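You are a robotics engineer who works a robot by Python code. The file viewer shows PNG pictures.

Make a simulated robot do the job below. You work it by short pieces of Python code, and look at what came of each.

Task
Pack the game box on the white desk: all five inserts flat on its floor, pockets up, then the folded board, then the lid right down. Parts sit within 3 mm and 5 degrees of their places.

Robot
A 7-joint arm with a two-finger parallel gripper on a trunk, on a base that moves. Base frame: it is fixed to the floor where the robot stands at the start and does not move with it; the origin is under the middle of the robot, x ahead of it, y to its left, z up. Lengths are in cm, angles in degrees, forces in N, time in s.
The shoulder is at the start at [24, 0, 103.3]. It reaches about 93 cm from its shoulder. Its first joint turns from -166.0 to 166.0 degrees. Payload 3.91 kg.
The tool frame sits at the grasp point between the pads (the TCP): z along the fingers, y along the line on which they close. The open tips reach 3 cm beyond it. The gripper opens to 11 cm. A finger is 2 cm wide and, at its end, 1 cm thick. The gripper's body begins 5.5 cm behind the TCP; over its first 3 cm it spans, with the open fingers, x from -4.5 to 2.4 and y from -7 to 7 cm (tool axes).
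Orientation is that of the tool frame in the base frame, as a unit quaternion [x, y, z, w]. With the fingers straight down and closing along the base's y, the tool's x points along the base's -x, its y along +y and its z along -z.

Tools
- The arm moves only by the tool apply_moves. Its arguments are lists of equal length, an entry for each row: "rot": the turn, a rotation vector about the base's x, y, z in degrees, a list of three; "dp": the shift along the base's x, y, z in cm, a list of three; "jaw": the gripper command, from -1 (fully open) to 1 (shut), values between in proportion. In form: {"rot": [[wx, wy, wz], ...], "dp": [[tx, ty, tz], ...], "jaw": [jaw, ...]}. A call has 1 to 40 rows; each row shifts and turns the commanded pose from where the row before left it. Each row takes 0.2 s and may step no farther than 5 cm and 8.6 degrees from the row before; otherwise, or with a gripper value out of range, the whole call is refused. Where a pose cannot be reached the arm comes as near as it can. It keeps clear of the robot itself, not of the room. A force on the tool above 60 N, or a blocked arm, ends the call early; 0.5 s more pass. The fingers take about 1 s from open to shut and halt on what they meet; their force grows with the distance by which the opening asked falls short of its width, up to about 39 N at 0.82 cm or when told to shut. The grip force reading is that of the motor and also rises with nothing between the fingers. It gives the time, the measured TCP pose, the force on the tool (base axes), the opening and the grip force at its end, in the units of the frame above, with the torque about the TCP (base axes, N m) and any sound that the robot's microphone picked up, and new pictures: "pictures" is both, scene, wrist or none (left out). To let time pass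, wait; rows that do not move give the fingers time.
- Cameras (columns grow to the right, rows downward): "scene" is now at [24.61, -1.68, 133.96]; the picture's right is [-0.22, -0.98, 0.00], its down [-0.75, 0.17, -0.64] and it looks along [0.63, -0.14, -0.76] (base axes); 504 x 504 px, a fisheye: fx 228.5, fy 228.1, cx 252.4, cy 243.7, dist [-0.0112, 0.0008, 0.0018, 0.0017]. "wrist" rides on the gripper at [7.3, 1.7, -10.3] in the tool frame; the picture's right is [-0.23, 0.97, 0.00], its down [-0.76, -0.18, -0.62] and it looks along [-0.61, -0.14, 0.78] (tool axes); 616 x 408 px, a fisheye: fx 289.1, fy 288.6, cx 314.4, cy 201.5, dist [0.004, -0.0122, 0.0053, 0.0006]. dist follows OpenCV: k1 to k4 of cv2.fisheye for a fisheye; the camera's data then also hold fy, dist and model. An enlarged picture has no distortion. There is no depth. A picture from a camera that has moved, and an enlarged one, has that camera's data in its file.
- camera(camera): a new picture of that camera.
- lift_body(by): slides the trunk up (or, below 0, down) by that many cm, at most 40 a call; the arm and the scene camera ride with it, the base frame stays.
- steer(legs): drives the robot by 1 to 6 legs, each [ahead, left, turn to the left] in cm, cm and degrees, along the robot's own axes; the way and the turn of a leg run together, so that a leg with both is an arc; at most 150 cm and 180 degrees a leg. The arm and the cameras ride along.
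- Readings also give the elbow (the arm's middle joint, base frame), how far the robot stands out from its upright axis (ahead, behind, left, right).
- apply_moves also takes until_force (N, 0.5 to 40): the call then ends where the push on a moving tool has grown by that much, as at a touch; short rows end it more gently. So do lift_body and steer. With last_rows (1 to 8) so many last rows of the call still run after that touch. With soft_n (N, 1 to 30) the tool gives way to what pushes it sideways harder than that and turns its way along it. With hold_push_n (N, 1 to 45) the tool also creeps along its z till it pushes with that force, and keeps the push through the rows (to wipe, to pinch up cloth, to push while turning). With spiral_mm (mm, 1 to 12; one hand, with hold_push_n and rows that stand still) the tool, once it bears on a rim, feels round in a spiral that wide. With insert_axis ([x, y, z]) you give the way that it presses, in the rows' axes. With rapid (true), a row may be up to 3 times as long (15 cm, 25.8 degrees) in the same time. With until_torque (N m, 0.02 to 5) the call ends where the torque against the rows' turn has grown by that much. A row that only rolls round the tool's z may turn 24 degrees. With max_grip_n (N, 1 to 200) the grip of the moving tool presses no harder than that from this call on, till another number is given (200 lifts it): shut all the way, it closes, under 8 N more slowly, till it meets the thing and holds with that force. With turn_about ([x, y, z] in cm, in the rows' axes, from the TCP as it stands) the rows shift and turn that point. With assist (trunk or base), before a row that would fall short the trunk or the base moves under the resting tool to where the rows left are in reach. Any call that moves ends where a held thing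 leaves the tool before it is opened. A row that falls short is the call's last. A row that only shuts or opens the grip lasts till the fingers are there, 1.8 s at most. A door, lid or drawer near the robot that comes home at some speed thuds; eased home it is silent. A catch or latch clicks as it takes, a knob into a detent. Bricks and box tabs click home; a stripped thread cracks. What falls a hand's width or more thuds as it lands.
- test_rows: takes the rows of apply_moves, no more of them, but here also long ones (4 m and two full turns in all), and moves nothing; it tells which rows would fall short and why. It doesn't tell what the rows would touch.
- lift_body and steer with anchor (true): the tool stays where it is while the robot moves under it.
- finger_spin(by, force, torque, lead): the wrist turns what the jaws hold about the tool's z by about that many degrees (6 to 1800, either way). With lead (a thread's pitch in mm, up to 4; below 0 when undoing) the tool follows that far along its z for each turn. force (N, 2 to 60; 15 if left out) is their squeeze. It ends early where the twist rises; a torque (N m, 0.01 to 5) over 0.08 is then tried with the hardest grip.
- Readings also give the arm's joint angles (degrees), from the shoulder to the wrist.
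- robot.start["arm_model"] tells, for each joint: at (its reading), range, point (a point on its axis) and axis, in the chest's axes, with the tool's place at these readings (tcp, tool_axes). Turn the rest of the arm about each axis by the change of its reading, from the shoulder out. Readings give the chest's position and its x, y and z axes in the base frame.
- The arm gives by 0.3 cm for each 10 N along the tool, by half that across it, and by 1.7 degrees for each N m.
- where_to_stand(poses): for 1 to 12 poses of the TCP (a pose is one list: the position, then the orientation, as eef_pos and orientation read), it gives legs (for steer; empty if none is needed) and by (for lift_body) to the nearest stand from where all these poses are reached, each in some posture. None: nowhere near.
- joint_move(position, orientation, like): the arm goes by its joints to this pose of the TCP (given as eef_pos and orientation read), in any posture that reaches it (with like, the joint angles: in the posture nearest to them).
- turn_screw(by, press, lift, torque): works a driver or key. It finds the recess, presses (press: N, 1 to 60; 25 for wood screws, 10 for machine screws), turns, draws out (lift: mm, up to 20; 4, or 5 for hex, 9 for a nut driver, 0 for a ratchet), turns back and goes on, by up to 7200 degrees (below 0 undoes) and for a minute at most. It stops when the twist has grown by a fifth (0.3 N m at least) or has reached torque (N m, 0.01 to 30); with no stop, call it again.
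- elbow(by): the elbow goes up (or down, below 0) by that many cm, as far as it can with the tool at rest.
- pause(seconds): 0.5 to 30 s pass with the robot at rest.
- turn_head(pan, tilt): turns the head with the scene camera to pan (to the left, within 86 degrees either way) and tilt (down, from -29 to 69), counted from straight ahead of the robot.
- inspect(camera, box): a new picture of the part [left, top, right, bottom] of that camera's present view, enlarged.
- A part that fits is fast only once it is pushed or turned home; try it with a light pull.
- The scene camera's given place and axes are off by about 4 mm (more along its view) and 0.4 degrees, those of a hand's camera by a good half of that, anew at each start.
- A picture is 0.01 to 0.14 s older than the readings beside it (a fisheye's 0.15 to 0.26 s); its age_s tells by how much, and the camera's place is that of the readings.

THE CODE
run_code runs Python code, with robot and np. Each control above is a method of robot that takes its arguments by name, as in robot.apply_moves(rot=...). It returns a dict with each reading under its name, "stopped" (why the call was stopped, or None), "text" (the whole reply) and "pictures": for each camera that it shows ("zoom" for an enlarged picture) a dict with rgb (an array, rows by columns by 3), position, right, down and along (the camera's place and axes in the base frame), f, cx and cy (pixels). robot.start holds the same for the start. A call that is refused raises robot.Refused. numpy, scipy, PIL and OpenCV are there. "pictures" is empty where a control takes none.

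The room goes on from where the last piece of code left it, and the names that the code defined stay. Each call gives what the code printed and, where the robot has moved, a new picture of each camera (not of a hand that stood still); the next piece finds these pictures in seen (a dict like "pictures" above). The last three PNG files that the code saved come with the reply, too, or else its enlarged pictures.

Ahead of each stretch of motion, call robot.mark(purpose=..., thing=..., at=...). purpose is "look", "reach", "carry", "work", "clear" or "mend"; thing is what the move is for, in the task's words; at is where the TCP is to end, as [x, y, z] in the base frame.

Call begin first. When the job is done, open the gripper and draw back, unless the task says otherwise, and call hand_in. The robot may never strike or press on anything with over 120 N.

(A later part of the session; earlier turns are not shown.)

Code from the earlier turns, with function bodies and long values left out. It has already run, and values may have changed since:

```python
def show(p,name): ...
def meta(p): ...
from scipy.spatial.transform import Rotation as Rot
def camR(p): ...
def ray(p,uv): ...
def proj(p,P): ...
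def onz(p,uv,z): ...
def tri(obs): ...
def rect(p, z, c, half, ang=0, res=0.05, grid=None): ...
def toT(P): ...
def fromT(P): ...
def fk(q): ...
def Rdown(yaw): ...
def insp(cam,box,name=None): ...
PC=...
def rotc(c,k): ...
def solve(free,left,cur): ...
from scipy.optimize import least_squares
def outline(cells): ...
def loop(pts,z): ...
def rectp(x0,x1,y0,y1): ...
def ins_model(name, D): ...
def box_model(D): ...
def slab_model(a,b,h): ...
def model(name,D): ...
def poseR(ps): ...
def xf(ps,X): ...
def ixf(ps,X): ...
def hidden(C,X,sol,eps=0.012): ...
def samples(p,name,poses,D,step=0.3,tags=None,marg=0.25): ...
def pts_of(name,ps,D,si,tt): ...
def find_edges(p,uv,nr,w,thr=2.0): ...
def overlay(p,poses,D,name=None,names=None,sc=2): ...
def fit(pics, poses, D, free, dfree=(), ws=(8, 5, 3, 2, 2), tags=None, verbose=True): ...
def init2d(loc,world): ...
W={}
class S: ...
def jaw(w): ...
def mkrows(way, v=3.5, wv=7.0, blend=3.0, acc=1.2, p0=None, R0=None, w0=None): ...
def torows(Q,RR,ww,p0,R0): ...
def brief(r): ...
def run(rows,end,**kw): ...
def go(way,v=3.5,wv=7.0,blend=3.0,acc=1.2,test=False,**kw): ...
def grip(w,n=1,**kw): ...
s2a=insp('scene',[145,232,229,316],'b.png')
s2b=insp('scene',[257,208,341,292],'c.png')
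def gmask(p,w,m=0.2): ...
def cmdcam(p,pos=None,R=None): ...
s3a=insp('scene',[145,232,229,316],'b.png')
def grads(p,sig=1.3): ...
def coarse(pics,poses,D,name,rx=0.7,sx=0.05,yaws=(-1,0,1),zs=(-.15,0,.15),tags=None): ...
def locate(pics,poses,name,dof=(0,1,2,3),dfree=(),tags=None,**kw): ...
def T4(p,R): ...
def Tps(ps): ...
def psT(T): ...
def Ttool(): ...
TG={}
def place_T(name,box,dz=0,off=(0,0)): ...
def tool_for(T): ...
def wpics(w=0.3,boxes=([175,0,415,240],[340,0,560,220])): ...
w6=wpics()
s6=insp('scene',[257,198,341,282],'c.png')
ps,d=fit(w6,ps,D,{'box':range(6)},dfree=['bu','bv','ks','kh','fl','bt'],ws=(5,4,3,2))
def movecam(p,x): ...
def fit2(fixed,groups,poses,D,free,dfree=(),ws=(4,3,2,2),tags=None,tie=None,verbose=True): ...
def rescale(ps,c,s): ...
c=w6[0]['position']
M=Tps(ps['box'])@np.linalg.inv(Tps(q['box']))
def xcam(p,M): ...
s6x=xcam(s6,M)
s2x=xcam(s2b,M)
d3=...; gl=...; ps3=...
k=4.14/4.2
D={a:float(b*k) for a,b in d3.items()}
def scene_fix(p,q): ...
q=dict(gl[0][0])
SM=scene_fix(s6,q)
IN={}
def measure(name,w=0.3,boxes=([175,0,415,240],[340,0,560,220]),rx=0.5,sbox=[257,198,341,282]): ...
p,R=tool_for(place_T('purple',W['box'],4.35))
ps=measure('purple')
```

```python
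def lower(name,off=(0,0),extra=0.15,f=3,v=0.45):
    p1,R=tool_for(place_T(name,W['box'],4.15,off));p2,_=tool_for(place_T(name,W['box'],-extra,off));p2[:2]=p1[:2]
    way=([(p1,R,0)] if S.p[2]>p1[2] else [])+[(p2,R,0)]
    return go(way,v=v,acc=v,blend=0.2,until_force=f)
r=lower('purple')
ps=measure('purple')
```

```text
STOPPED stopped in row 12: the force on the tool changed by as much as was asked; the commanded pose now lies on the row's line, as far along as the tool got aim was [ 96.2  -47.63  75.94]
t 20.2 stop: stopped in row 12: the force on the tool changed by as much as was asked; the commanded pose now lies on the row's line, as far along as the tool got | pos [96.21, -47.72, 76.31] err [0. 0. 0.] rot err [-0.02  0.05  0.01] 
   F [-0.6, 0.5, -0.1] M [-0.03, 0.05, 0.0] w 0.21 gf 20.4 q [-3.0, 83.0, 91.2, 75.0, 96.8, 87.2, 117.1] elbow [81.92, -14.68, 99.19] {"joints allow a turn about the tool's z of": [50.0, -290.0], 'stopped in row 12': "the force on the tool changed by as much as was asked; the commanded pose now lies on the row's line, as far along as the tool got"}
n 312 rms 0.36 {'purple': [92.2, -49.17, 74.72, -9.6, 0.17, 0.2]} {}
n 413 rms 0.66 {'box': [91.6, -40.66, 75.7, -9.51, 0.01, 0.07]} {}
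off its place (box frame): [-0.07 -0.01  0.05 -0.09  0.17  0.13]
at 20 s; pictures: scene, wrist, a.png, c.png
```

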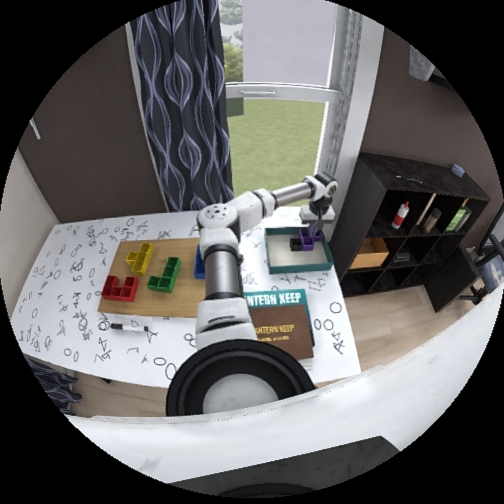

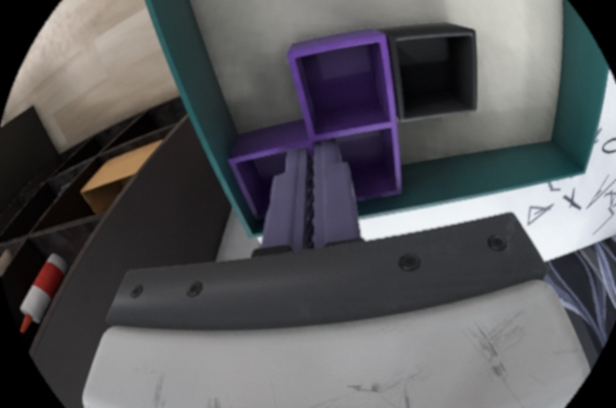

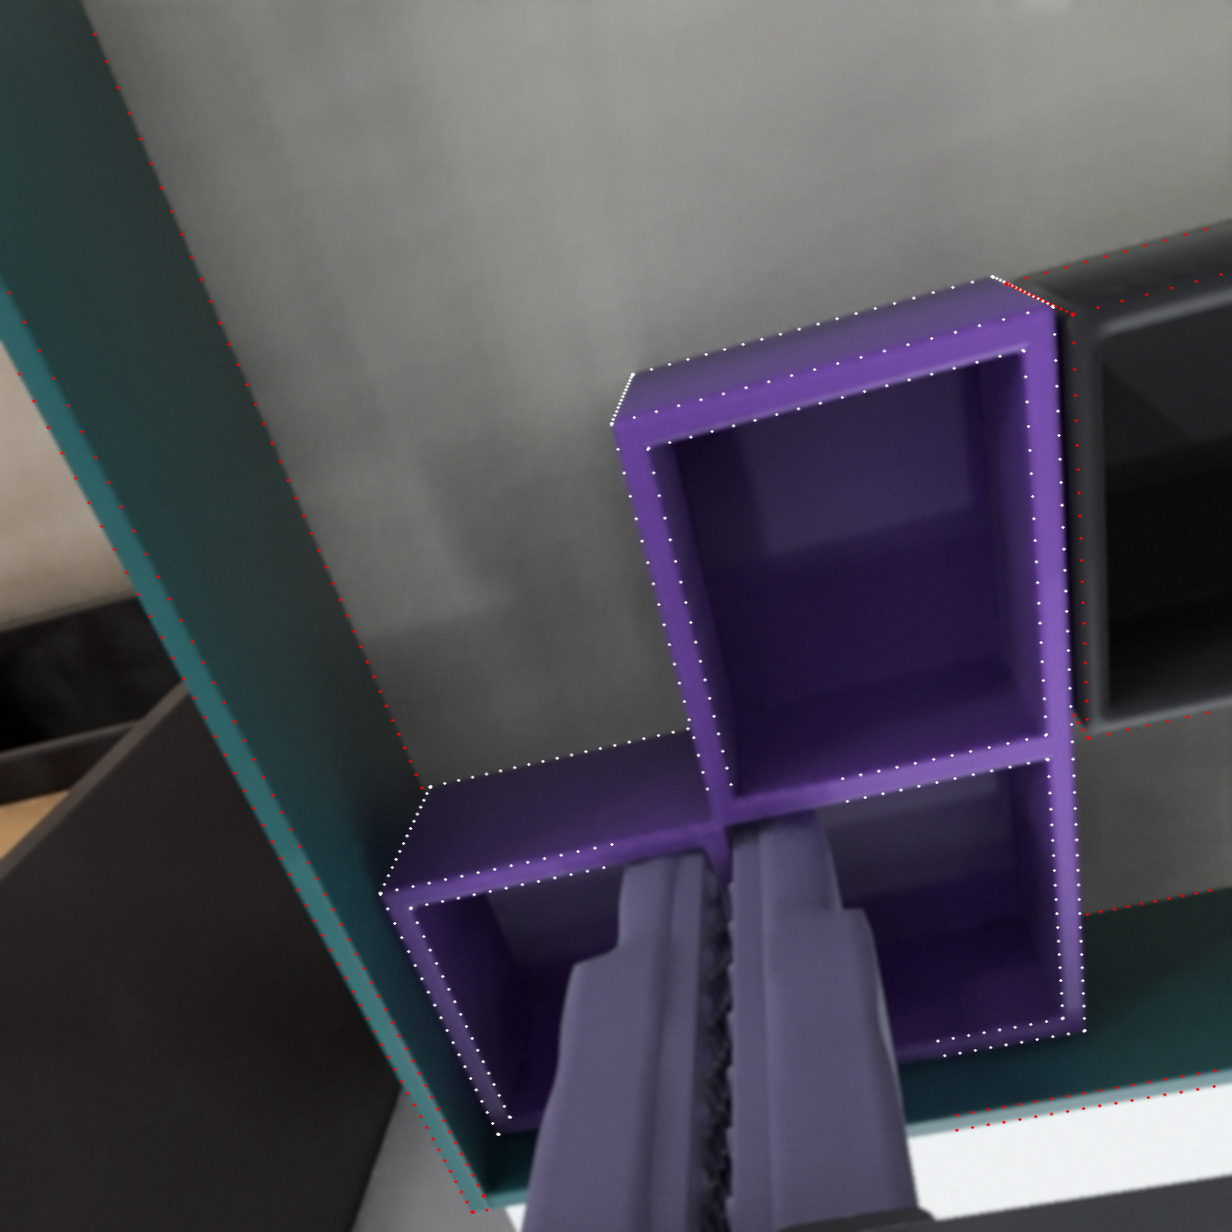

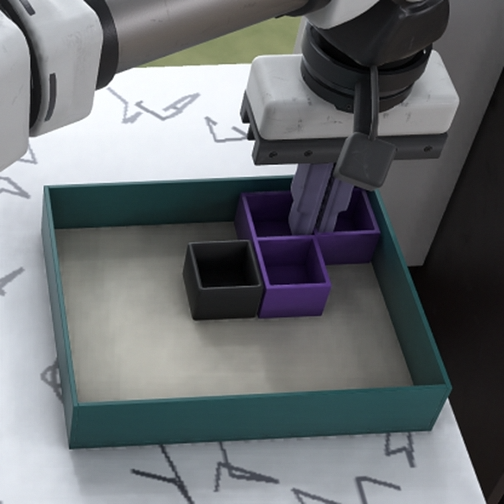

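```python
IN['purple']=np.linalg.inv(Tps(ps['box']))@Tps(ps['purple'])
TG['blue']=(3,4,-90)
# tray inserts from the scene camera, in the hand camera's frame
st=xcam(insp('scene',[95,230,185,320]),SM);s3x=xcam(s3a,SM)
for n,pic in (('red',st),('yellow',st),('green',st),('blue',xcam(s2a,SM))):
    q=np.array(W[n],float);q[:3]+=[0.8,0.5,0];q[2]=75.3
    W[n]=locate([pic],{n:q},n,rx=1.4,sx=.08,zs=(-.3,0,.3),yaws=(-2,-1,0,1,2))[n]
def grasp_of(name,ps,yaw,loc):
    g=xf(np.r_[ps[:4],0,0],np.array([loc[0]*D['P'],loc[1]*D['P'],0]));return g,Rdown(ps[3]+yaw)
def onplane(ps,z=75.3):
    c=st['position'];return rescale(ps,c,(z-c[2])/(ps[2]-c[2]))
for n in ('red','yellow','green','blue'): W[n]=onplane(W[n]);print(n,W[n])
g,R=grasp_of('blue',W['blue'],90,(1,0));print(g)
way=[(S.p+[0,0,3.6],None,1.8),(S.p+[0,1.5,7],None,2.2),(g+[0,-2,7.5],R,6.0),(g+[0,0,4.8],R,6.0)]
go(way,test=True)
```

```text
n 484 rms 0.27 {'red': [85.15, 18.67, 75.86, -12.35, 0.0, 0.0]} {}
n 398 rms 0.26 {'yellow': [95.11, 15.1, 75.6, -15.82, 0.0, 0.0]} {}
n 394 rms 0.23 {'green': [86.54, 4.93, 75.62, -18.53, 0.0, 0.0]} {}
n 243 rms 0.45 {'blue': [89.54, -7.01, 75.43, -10.49, 0.0, 0.0]} {}
red [ 85.52  18.98  75.3  -12.35   0.     0.  ]
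yellow [ 95.35  15.25  75.3  -15.82   0.     0.  ]
green [ 86.75   5.03  75.3  -18.53   0.     0.  ]
blue [ 89.63  -6.99  75.3  -10.49   0.     0.  ]
[93.7  -7.75 75.3 ]
19 every row is in reach
at 20 s; pictures: scene, wrist, 058_zoom.png
```

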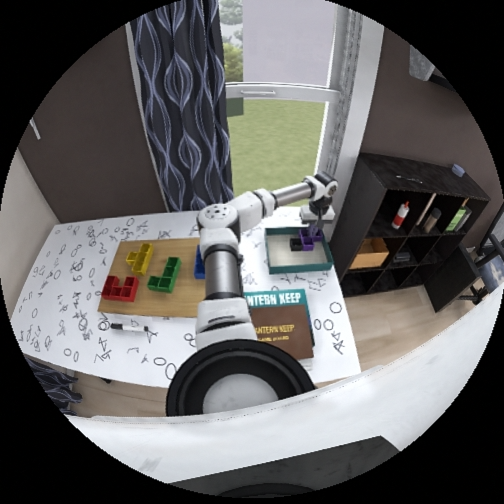

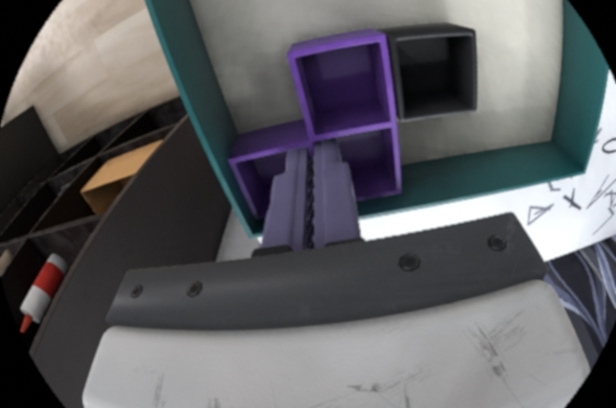

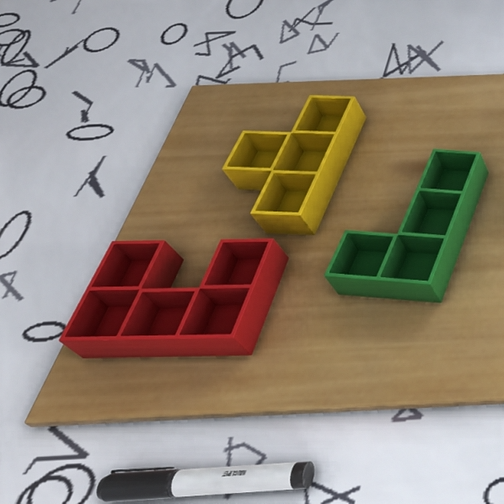

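```python
def fl(x): return [round(float(a),2) for a in x]
robot.mark(purpose='clear',thing='purple insert',at=fl(S.p+[0,0,6]))
r=grip(1.8)
robot.mark(purpose='reach',thing='blue insert',at=fl(g+[0,0,1.3]))
way=[(S.p+[0,0,7],None,1.8),(g+[0,-2,7.5],R,6.0),(g+[0,0,4.8],R,6.0)]
r=go(way,blend=3)
def see(name,w,box=[185,0,445,230],**kw):
    wp=[gmask(cmdcam(insp('wrist',box)),w)]
    ps=locate(wp,{name:W[name]},name,**kw);overlay(wp[0],ps,D,'a.png');W[name]=ps[name];S.wp=wp;return ps[name]
see('blue',6.0,rx=1.2,sx=.07,zs=(-.3,-.15,0,.15,.3),yaws=(-2,-1,0,1,2))
print(grasp_of('blue',W['blue'],90,(1,0))[0],S.p)
```

```text
t 21.0 stop: None | pos [96.21, -47.72, 76.3] err [ 0.    0.   -0.01] rot err [-0.02  0.05  0.01] 
   F [0.3, -0.8, -0.1] M [-0.02, 0.04, -0.01] w 1.83 gf 0.1 q [-3.0, 83.0, 91.2, 75.0, 96.8, 87.2, 117.1] elbow [81.92, -14.68, 99.19] {'mean force': [-0.09, 0.09, 0.26], "joints allow a turn about the tool's z of": [50.0, -290.0]}
t 25.4 stop: None | pos [93.75, -7.76, 80.08] err [ 0.05 -0.01 -0.02] rot err [ 0.22 -0.26 -0.22] 
   F [-0.7, 0.6, 0.5] M [0.02, 0.0, -0.01] w 6.07 gf 0.1 q [-60.5, 83.3, 89.5, 108.2, 96.6, 92.5, 53.0] elbow [66.65, 16.3, 99.25] {"joints allow a turn about the tool's z of": [120.0, -230.0]}
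n 248 rms 0.41 {'blue': [89.43, -6.99, 75.24, -10.12, 0.0, 0.0]} {}
[93.5  -7.72 75.24] [93.7  -7.75 80.1 ]
at 25 s; pictures: scene, wrist, a.png
```

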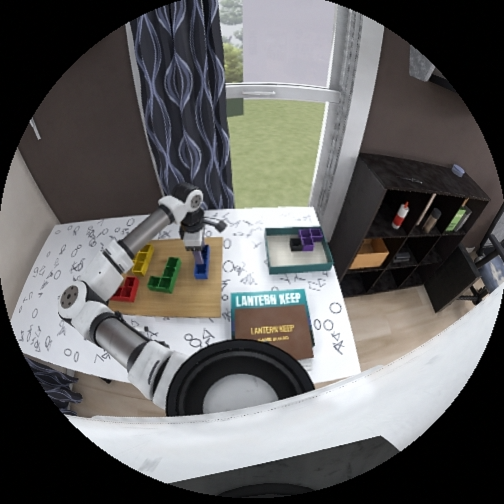

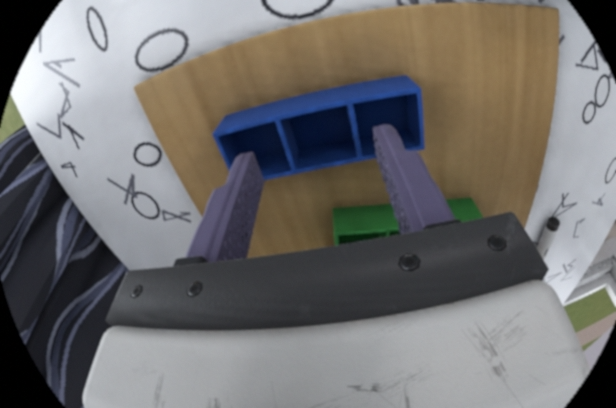

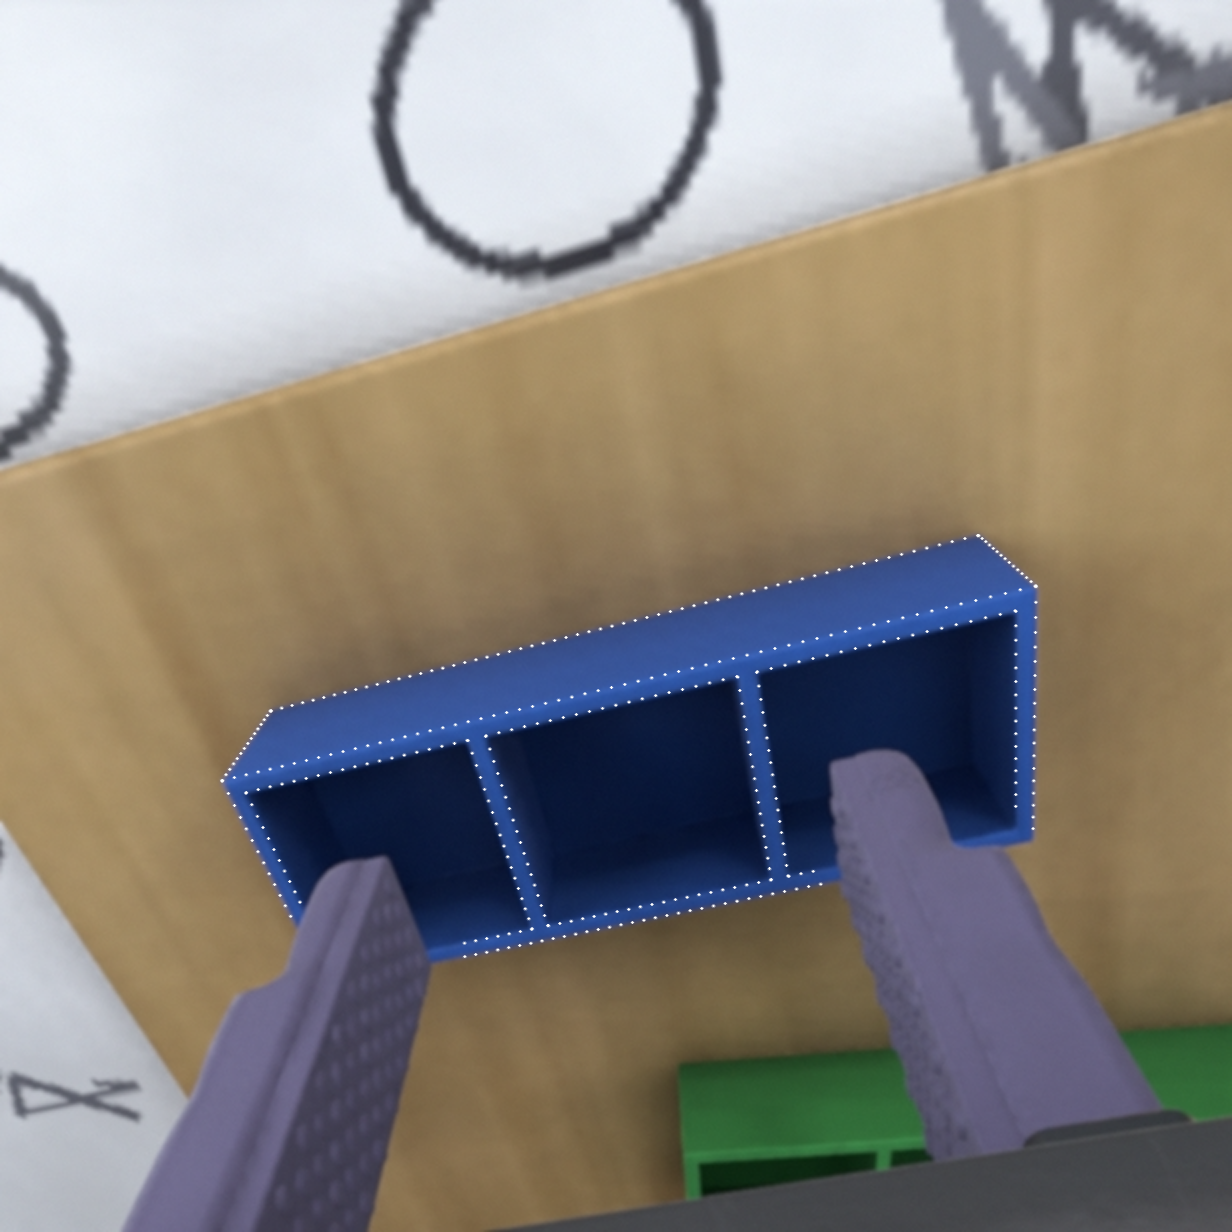

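```python
def pick(name,yaw,loc,w,wg):
    g,R=grasp_of(name,W[name],yaw,loc)
    r=go([(g+[0,0,3.4],R,w),(g+[0,0,1.25],R,w-0.4)],v=0.8,acc=0.8,blend=0.5,until_force=5)
    if r['stopped']: return False
    r=grip(0,max_grip_n=20)
    see(name,wg,dof=range(6));S.hold=np.linalg.inv(Ttool())@Tps(W[name]);return abs(r['width']-wg)<0.5
print(pick('blue',90,(1,0),6.0,4.4))
```

```text
t 27.5 stop: None | pos [93.43, -7.67, 76.44] err [-0.07  0.05 -0.05] rot err [ 0.06 -0.25 -0.02] 
   F [0.9, -0.2, -0.5] M [0.0, -0.01, -0.02] w 5.52 gf 0.2 q [-60.8, 80.9, 93.3, 107.7, 100.0, 89.6, 52.8] elbow [66.49, 16.21, 97.77] {"joints allow a turn about the tool's z of": [120.0, -230.0]}
t 28.6 stop: None | pos [93.43, -7.67, 76.44] err [-0.07  0.05 -0.05] rot err [ 0.06 -0.25 -0.02] 
   F [1.4, -0.1, 0.2] M [-0.03, 0.0, 0.0] w 4.37 gf 18.6 q [-60.8, 80.9, 93.3, 107.7, 100.0, 89.6, 52.8] elbow [66.49, 16.21, 97.77] {'mean force': [0.05, -0.19, -0.28], "joints allow a turn about the tool's z of": [120.0, -230.0]}
n 207 rms 0.48 {'blue': [89.49, -6.93, 75.25, -10.17, 0.4, -0.31]} {}
True
at 29 s; pictures: scene, wrist, a.png
```

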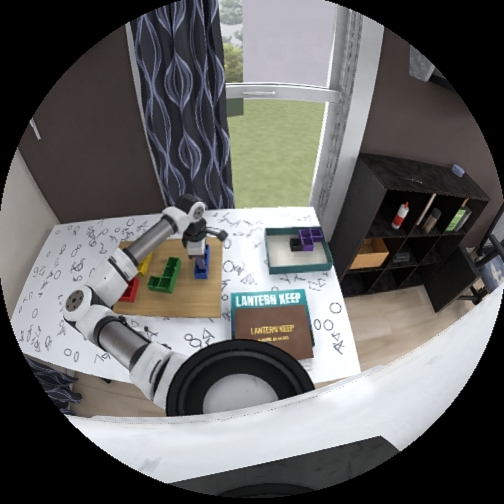

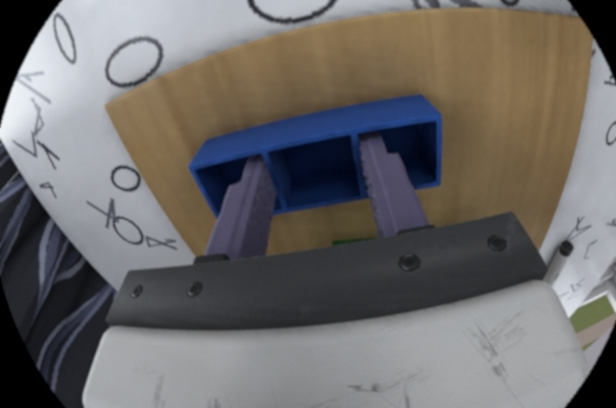

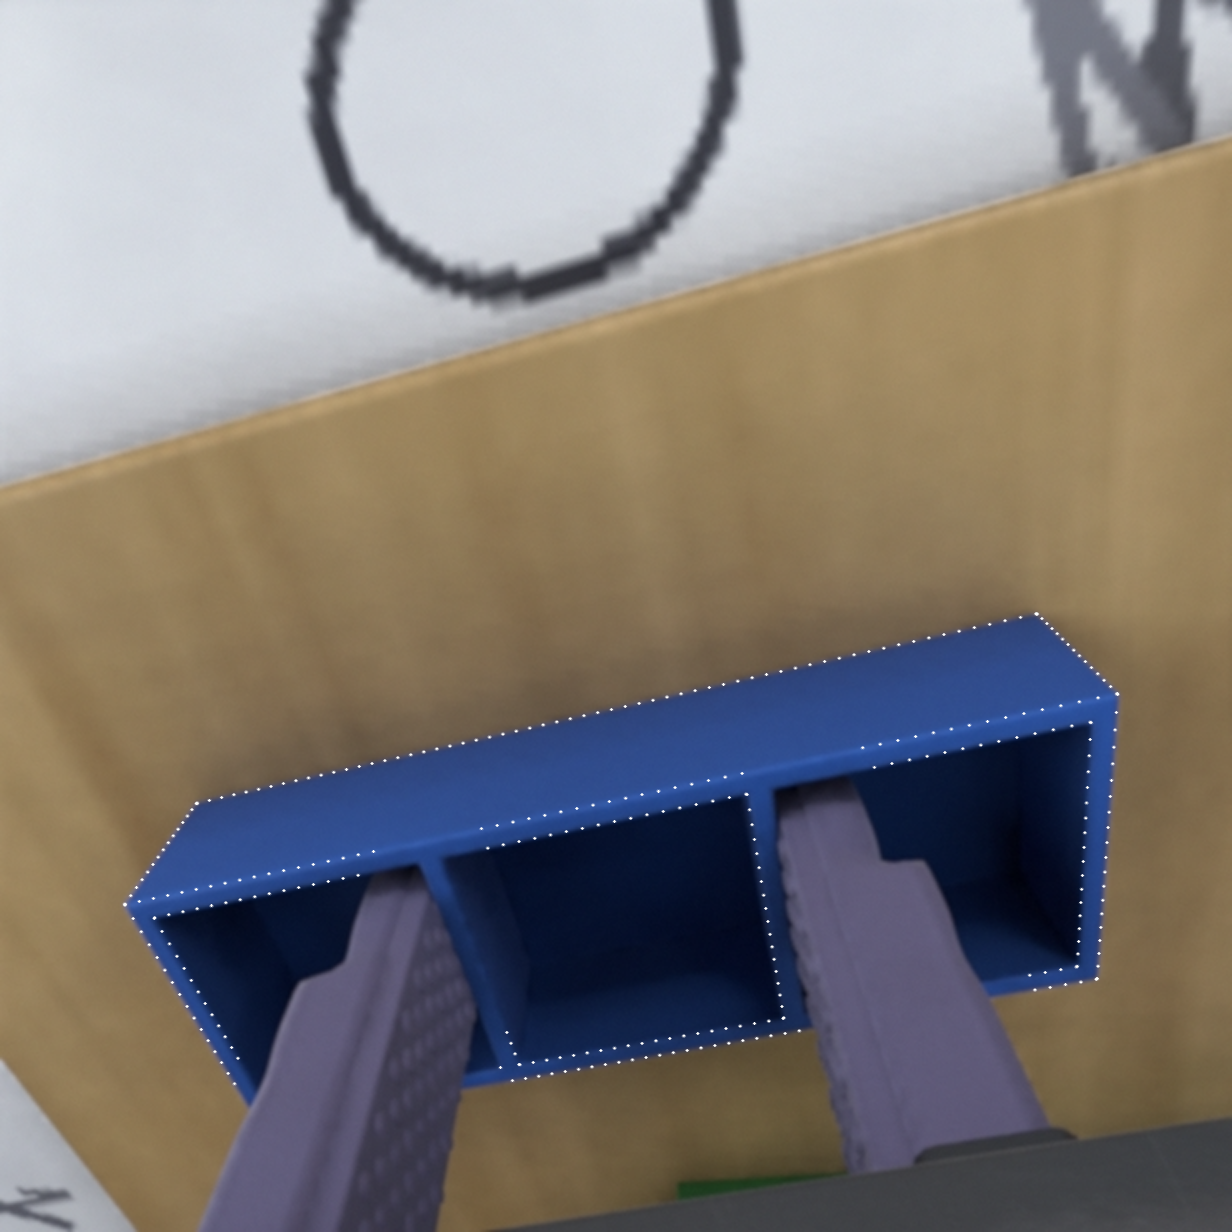

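```python
def carry(name,wg,dz=4.8,lift=7,off=(0,0)):
    b=np.array(W['box']);b[4:]=0.15
    p,R=tool_for(place_T(name,b,dz,off))
    robot.mark(purpose='carry',thing=name+' insert',at=fl(p-[0,0,dz]))
    r=go([(S.p+[0,0,lift],None,0),(p+[0,0,2.5],R,0),(p,R,0)],blend=2.5,acc=1.0)
    return measure(name,wg,rx=0.7)
ps=carry('blue',4.4)
```

```text
t 32.7 stop: None | pos [98.41, -37.6, 80.66] err [ 0.06 -0.05 -0.08] rot err [-0.09 -0.08  0.17] 
   F [0.0, 0.0, -1.1] M [-0.02, -0.06, 0.0] w 4.37 gf 18.3 q [-17.6, 85.7, 89.3, 85.1, 94.4, 89.9, 121.7] elbow [81.41, -5.42, 101.12] {"joints allow a turn about the tool's z of": [50.0, -300.0]}
n 261 rms 0.55 {'blue': [99.11, -33.54, 79.49, -99.63, 0.11, -0.47]} {}
n 272 rms 0.65 {'box': [91.34, -40.46, 75.52, -10.35, -1.78, -0.26]} {}
off its place (box frame): [ 0.32 -0.09  4.82  0.71  0.39 -2.24]
at 33 s; pictures: scene, wrist, a.png, c.png
```

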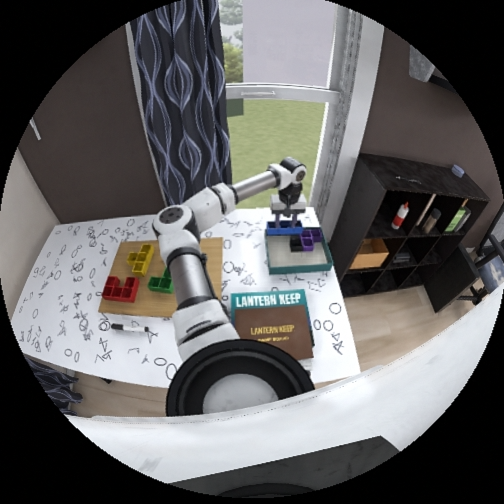

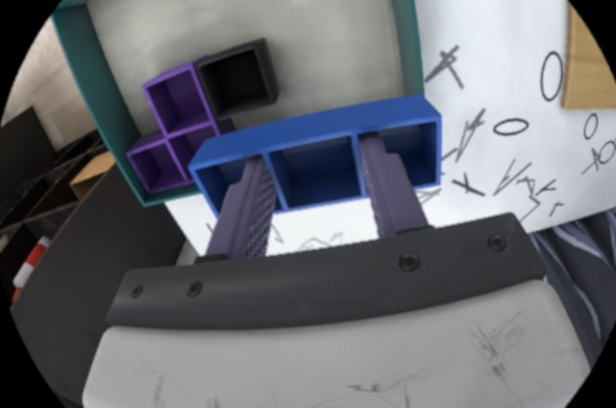

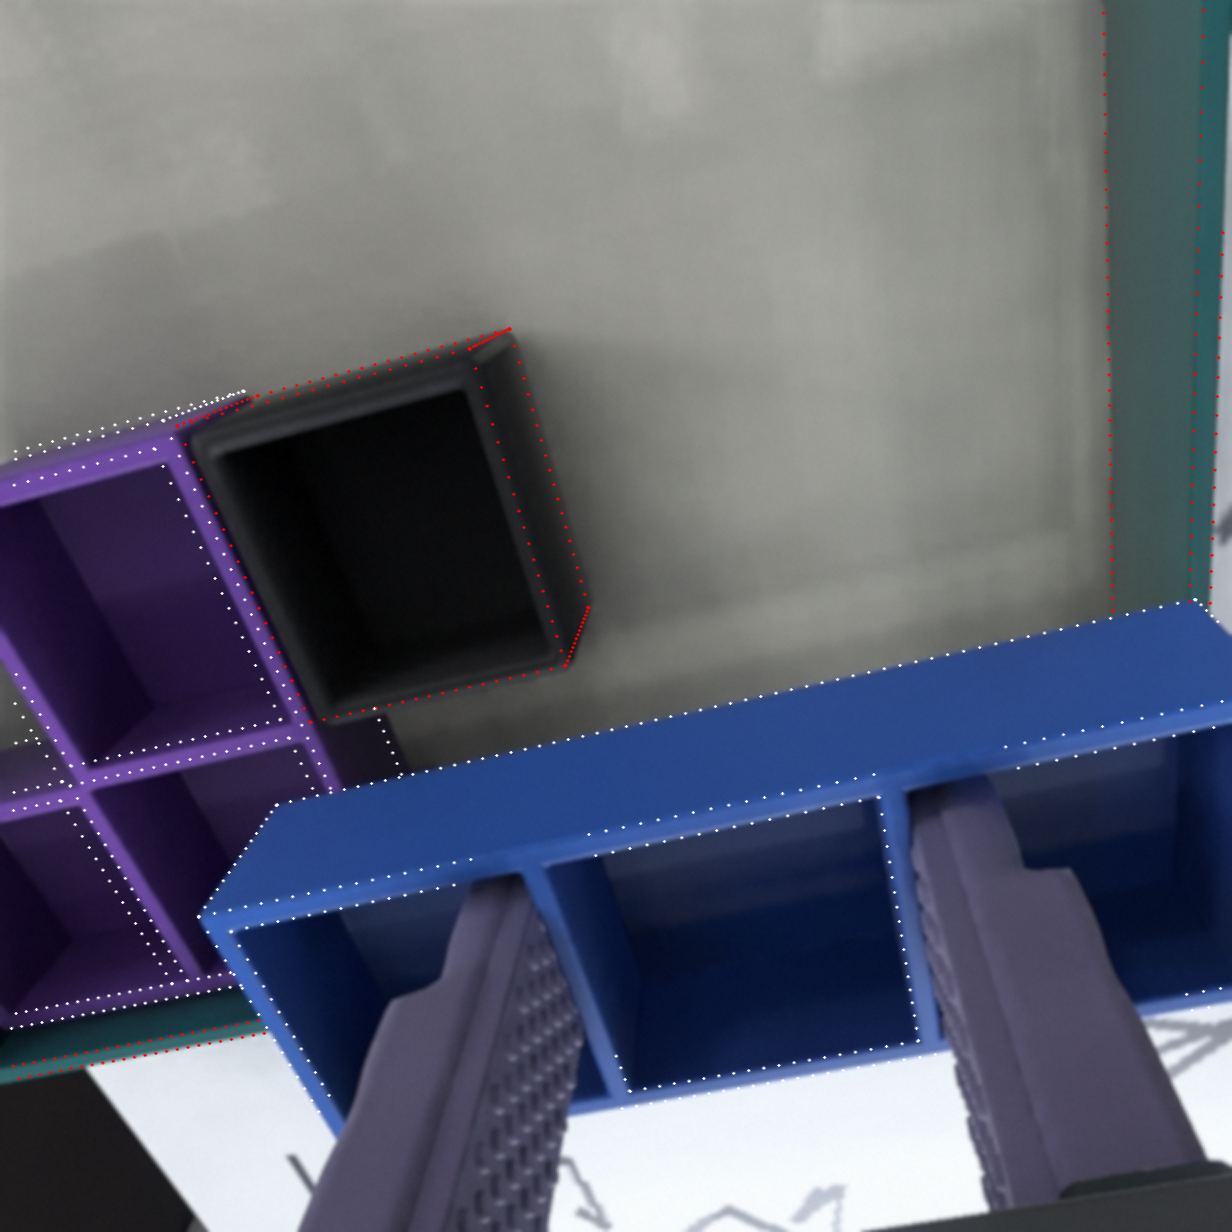

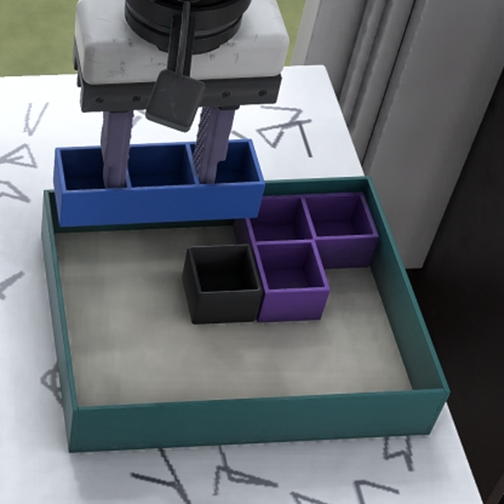

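```python
def measure(name,w=0.3,boxes=([185,0,455,240],[40,0,260,220],[380,0,600,220]),rx=0.6,sbox=[257,198,341,282],scene=True):
    wp=wpics(w,boxes)
    def full(ps):
        ps=dict(ps)
        for n,T in IN.items(): ps[n]=psT(Tps(ps['box'])@T)
        return ps
    b=np.array(W['box']);b[4:]=0.1;b[2]=75.65
    ps=full({name:psT(Ttool()@S.hold),'box':b})
    ps=locate(wp,ps,name,dof=range(6),rx=.2)
    ps=full(coarse(wp,ps,D,'box',rx=rx,sx=.06,zs=(-.3,-.15,0,.15,.3),yaws=(-1.2,-.6,0,.6,1.2)))
    ps,_=fit(wp,ps,D,{'box':range(4)},ws=(5,4),verbose=False);ps=full(ps)
    ps,_=fit(wp,ps,D,{'box':range(6)},ws=(4,3,2));ps=full(ps)
    def err(ps,n):
        e=psT(np.linalg.inv(Tps(ps['box']))@Tps(ps[n])@np.linalg.inv(place_T(n,np.zeros(6))))
        cm=np.r_[np.mean(PC[n],0)*D['P'],0,1]
        e[:3]=((np.linalg.inv(Tps(ps['box']))@Tps(ps[n])-place_T(n,np.zeros(6)))@cm)[:3];return e
    print('off its place (wrist):',err(ps,name))
    S.sp=insp('scene',sbox)
    for n in IN:
        q=coarse(wp,ps,D,n,rx=.2,sx=.04,zs=(0,),yaws=(-1,0,1));q,_=fit(wp,q,D,{n:[0,1,3]},ws=(3,2),verbose=False);ps[n]=q[n];print('  ',n,err(ps,n))
    if scene:
        sp=xcam(S.sp,SM);q=coarse([sp],ps,D,'box',rx=.5,sx=.06,zs=(0,),yaws=(-.5,0,.5))
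        sp=xcam(sp,Tps(ps['box'])@np.linalg.inv(Tps(q['box'])))
        fr={name:range(6),'box':range(6)};fr.update({n:[0,1,2,3] for n in IN})
        ps,_,gl=fit2(wp,[[sp]],ps,D,fr,ws=(3,3,2));print('off its place (both):',err(ps,name));overlay(gl[0][0],ps,D,'b.png')
        for n in IN: print('  ',n,err(ps,n))
    W['box']=ps['box'];S.hold=np.linalg.inv(Ttool())@Tps(ps[name])
    overlay(wp[0],ps,D,'a.png');S.wp=wp;S.ps=ps;S.err=err;return ps
W['box']=np.array([91.5,-40.55,75.65,-9.6,0,0])
ps=measure('blue',4.4)
```

```text
n 444 rms 0.40 {'blue': [99.12, -33.54, 79.49, -99.67, 0.09, -0.67]} {}
n 773 rms 0.60 {'box': [91.5, -40.49, 75.44, -9.8, 0.14, -0.06]} {}
off its place (wrist): [ 0.11 -0.14  5.07  0.13  0.53  0.15]
   purple [-0.07 -0.    0.05 -0.17  0.17  0.13]
n 2860 rms 0.44 {'blue': [99.12, -33.54, 79.48, -99.68, -0.0, -0.69], 'box': [91.51, -40.49, 75.45, -9.81, 0.16, -0.02], 'purple': [92.06, -49.0, 74.45, -9.92, 0.3, 0.07]} {}
off its place (both): [ 0.11 -0.13  5.07  0.13  0.53  0.02]
   purple [-0.07 -0.01  0.02 -0.1   0.14  0.09]
at 33 s; pictures: b.png, a.png
```

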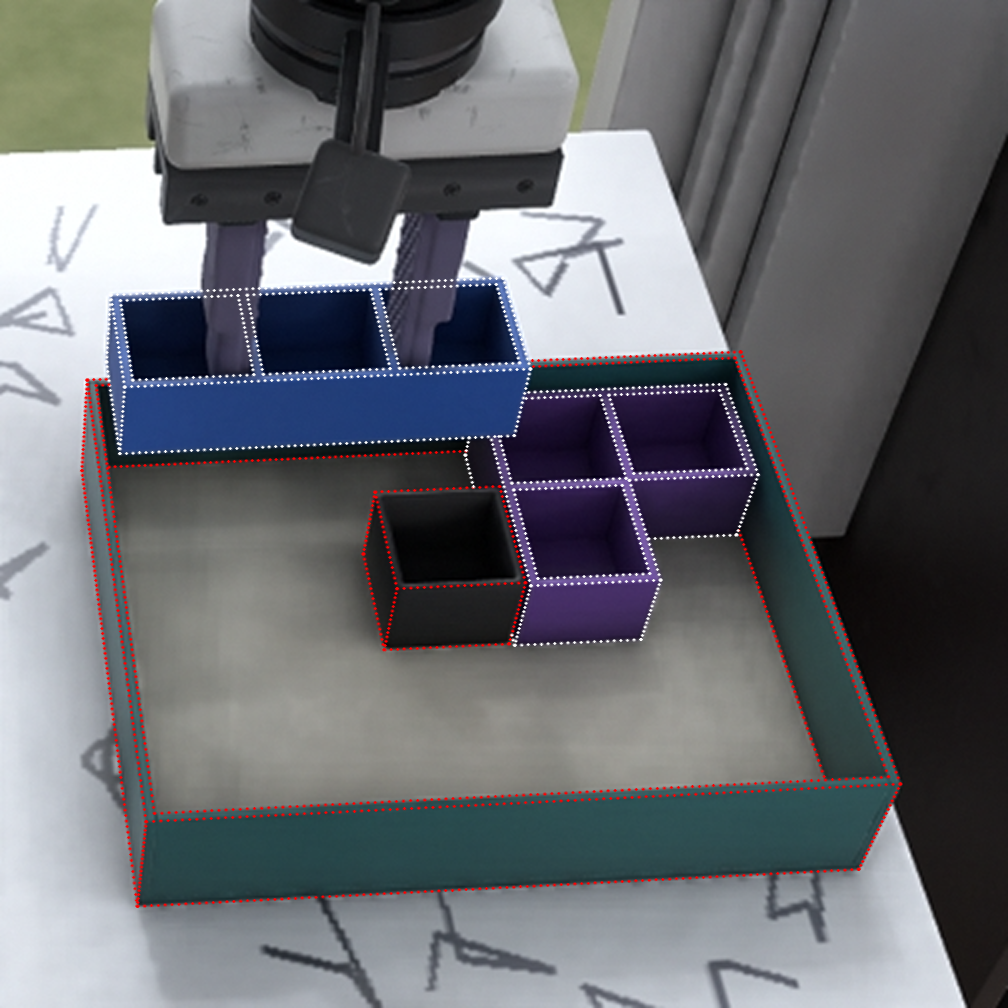

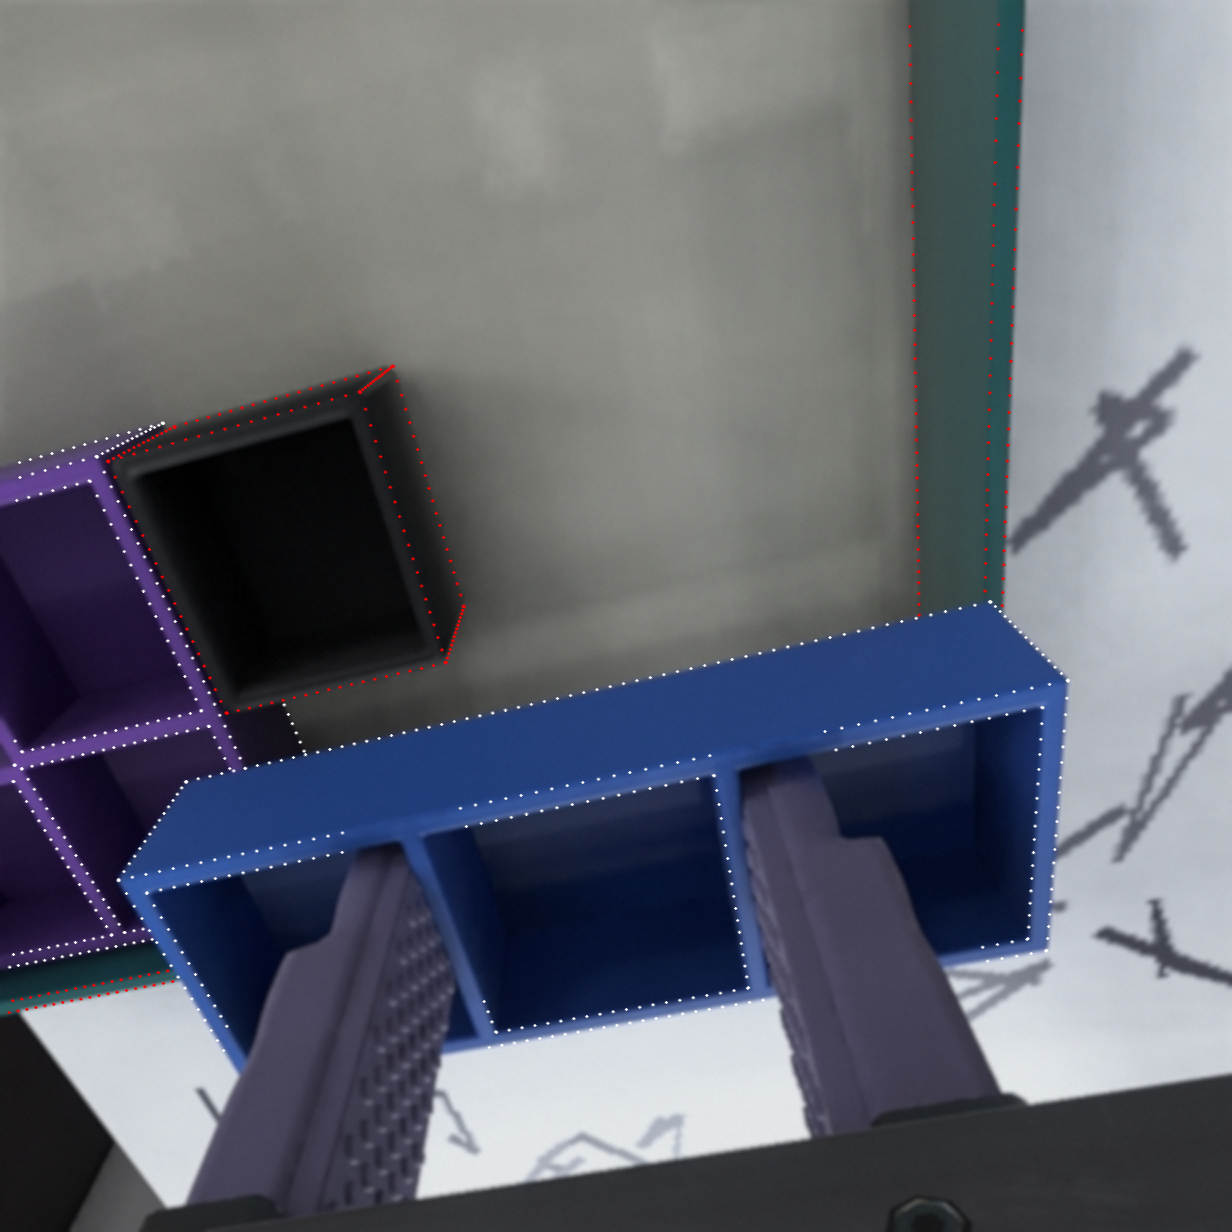

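```python
r=lower('blue',off=(0.02,0.01),extra=0.1)
ps=measure('blue',4.4)
```

```text
STOPPED stopped in row 13: the force on the tool changed by as much as was asked; the commanded pose now lies on the row's line, as far along as the tool got aim was [ 98.28 -37.39  75.57]
t 36.0 stop: stopped in row 13: the force on the tool changed by as much as was asked; the commanded pose now lies on the row's line, as far along as the tool got | pos [98.31, -37.45, 75.84] err [0. 0. 0.] rot err [-0.03 -0.14 -0.16] 
   F [-0.5, 0.6, -0.2] M [0.02, 0.01, 0.0] w 4.37 gf 18.6 q [-17.8, 82.4, 92.1, 84.8, 97.8, 86.6, 122.2] elbow [80.93, -5.66, 98.45] {"joints allow a turn about the tool's z of": [50.0, -310.0], 'stopped in row 13': "the force on the tool changed by as much as was asked; the commanded pose now lies on the row's line, as far along as the tool got"}
n 340 rms 0.35 {'blue': [99.07, -33.45, 74.62, -99.63, 0.34, -0.06]} {}
n 647 rms 0.56 {'box': [91.58, -40.52, 75.58, -9.5, 0.0, -0.02]} {}
off its place (wrist): [ 0.01 -0.06  0.03 -0.13  0.06  0.36]
   purple [-0.08  0.02  0.05 -0.18  0.17  0.13]
n 2591 rms 0.44 {'blue': [99.09, -33.44, 74.59, -99.71, 0.12, 0.15], 'box': [91.58, -40.52, 75.58, -9.5, 0.02, -0.02], 'purple': [92.19, -49.04, 74.57, -9.63, 0.17, 0.11]} {}
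off its place (both): [ 0.01 -0.05  0.03 -0.2  -0.17  0.14]
   purple [-0.06 -0.02  0.   -0.12  0.15  0.12]
at 36 s; pictures: scene, wrist, b.png, a.png
```

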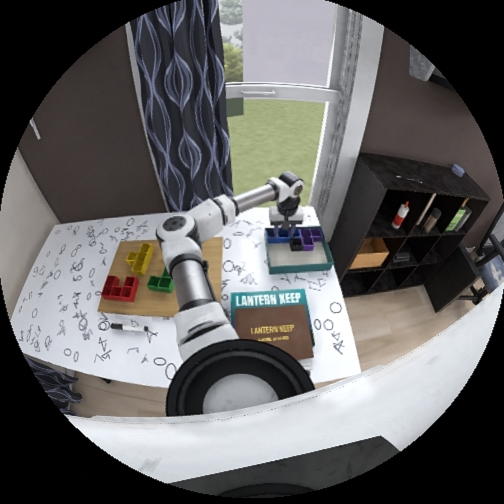

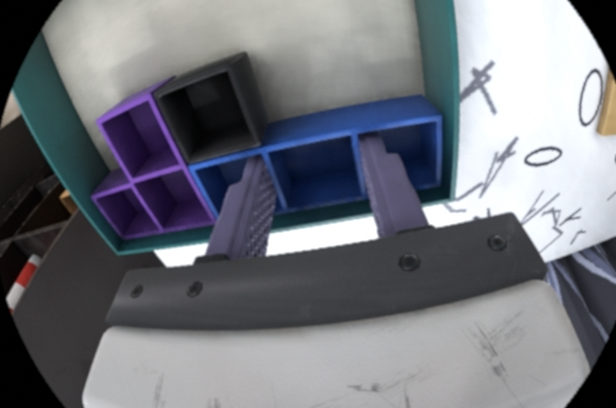

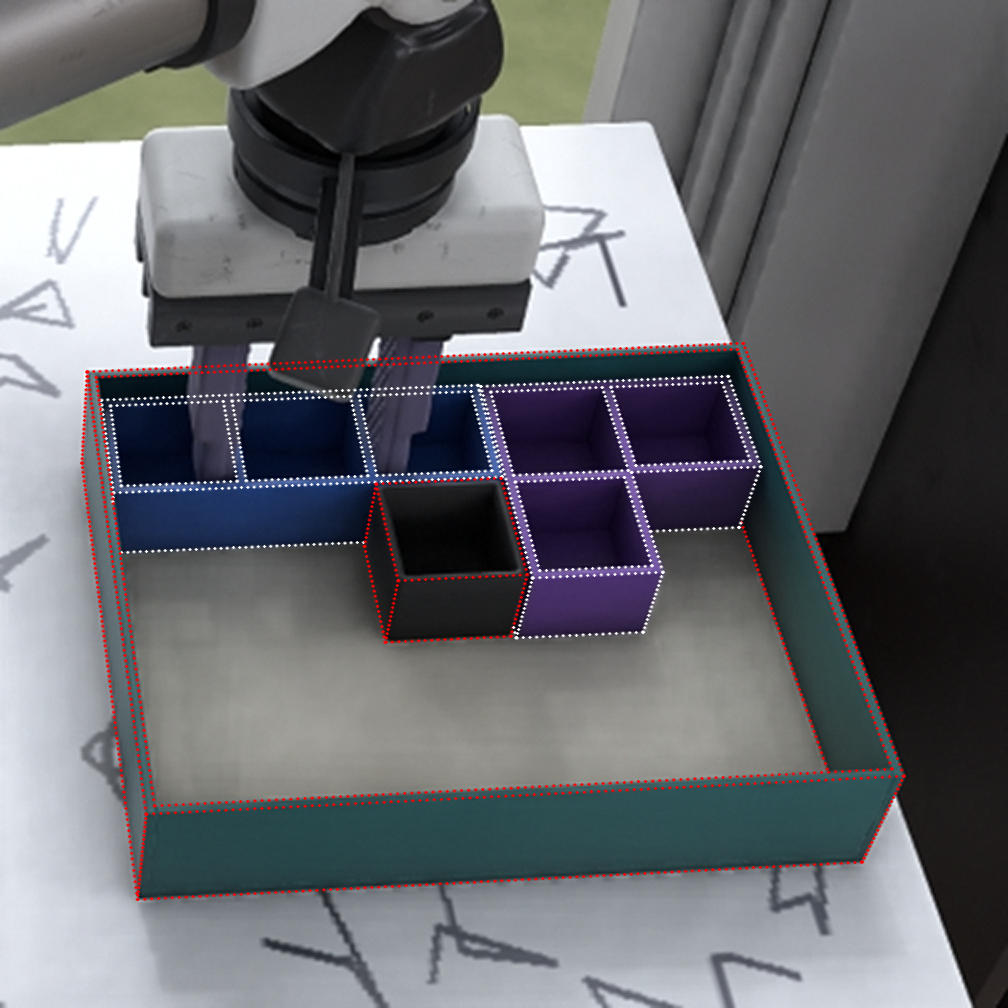

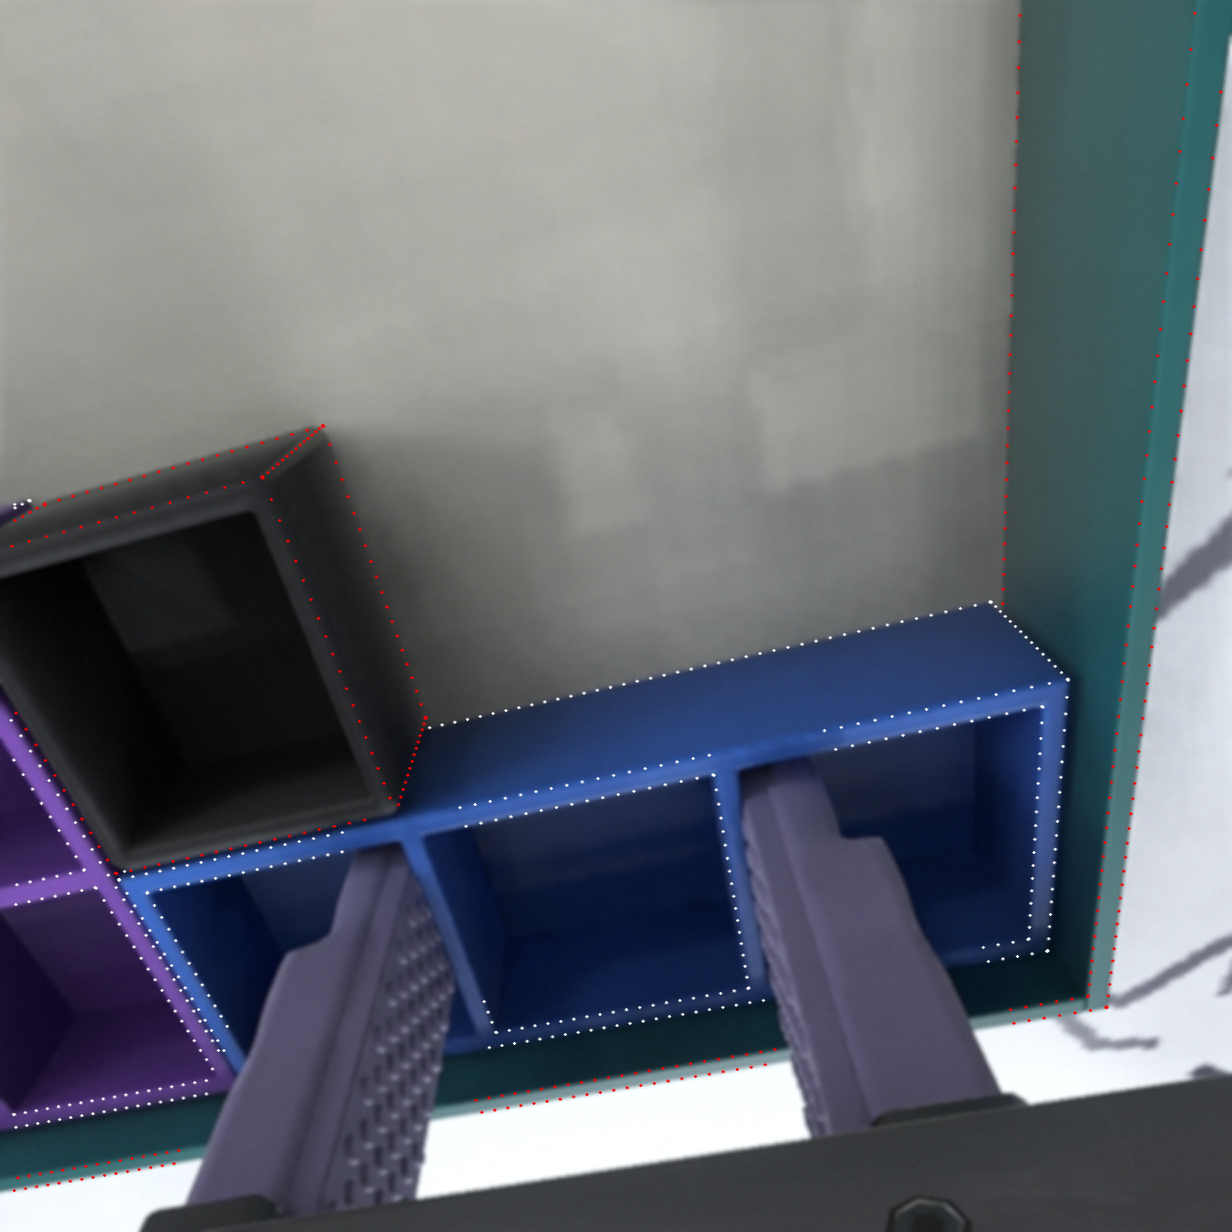

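```python
def release_and_reach(old,new,yaw,loc,wo=5.8):
    for n in list(IN)+[old]: IN[n]=np.linalg.inv(Tps(S.ps['box']))@Tps(S.ps[n])
    g,R=grasp_of(new,W[new],yaw,loc);g[2]=75.25
    robot.mark(purpose='clear',thing=old+' insert',at=fl(S.p+[0,0,6]))
    grip(wo)
    robot.mark(purpose='reach',thing=new+' insert',at=fl(g+[0,0,1.3]))
    go([(S.p+[0,0,7.3],None,wo),(g+[0,0,7.7],R,6.0),(g+[0,0,4.8],R,6.0)],blend=2.8)
    see(new,6.0,rx=1.2,sx=.07,zs=(-.3,-.15,0,.15,.3),yaws=(-2,-1,0,1,2))
    print(grasp_of(new,W[new],yaw,loc)[0],S.p)
release_and_reach('blue','green',90,(1,0))
```

```text
t 36.7 stop: None | pos [98.32, -37.45, 75.84] err [0.01 0.   0.  ] rot err [-0.03 -0.14 -0.16] 
   F [-1.4, 0.3, 0.7] M [0.01, 0.0, 0.02] w 5.8 gf 0.0 q [-17.8, 82.5, 92.1, 84.8, 97.8, 86.6, 122.2] elbow [80.93, -5.66, 98.45] {'mean force': [-0.47, -0.04, 0.24], "joints allow a turn about the tool's z of": [50.0, -310.0]}
t 40.7 stop: None | pos [90.66, 3.78, 80.15] err [-0.02  0.06  0.1 ] rot err [ 0.16 -0.03 -0.11] 
   F [-0.7, 0.0, 0.8] M [-0.02, -0.03, 0.01] w 5.8 gf 0.0 q [-75.2, 83.4, 89.5, 108.7, 96.1, 92.5, 75.3] elbow [58.61, 20.61, 99.12] {"joints allow a turn about the tool's z of": [90.0, -250.0]}
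n 295 rms 0.41 {'green': [86.43, 4.95, 74.76, -17.97, 0.0, 0.0]} {}
[90.37  3.68 74.76] [90.68  3.72 80.05]
at 41 s; pictures: scene, wrist, a.png
```

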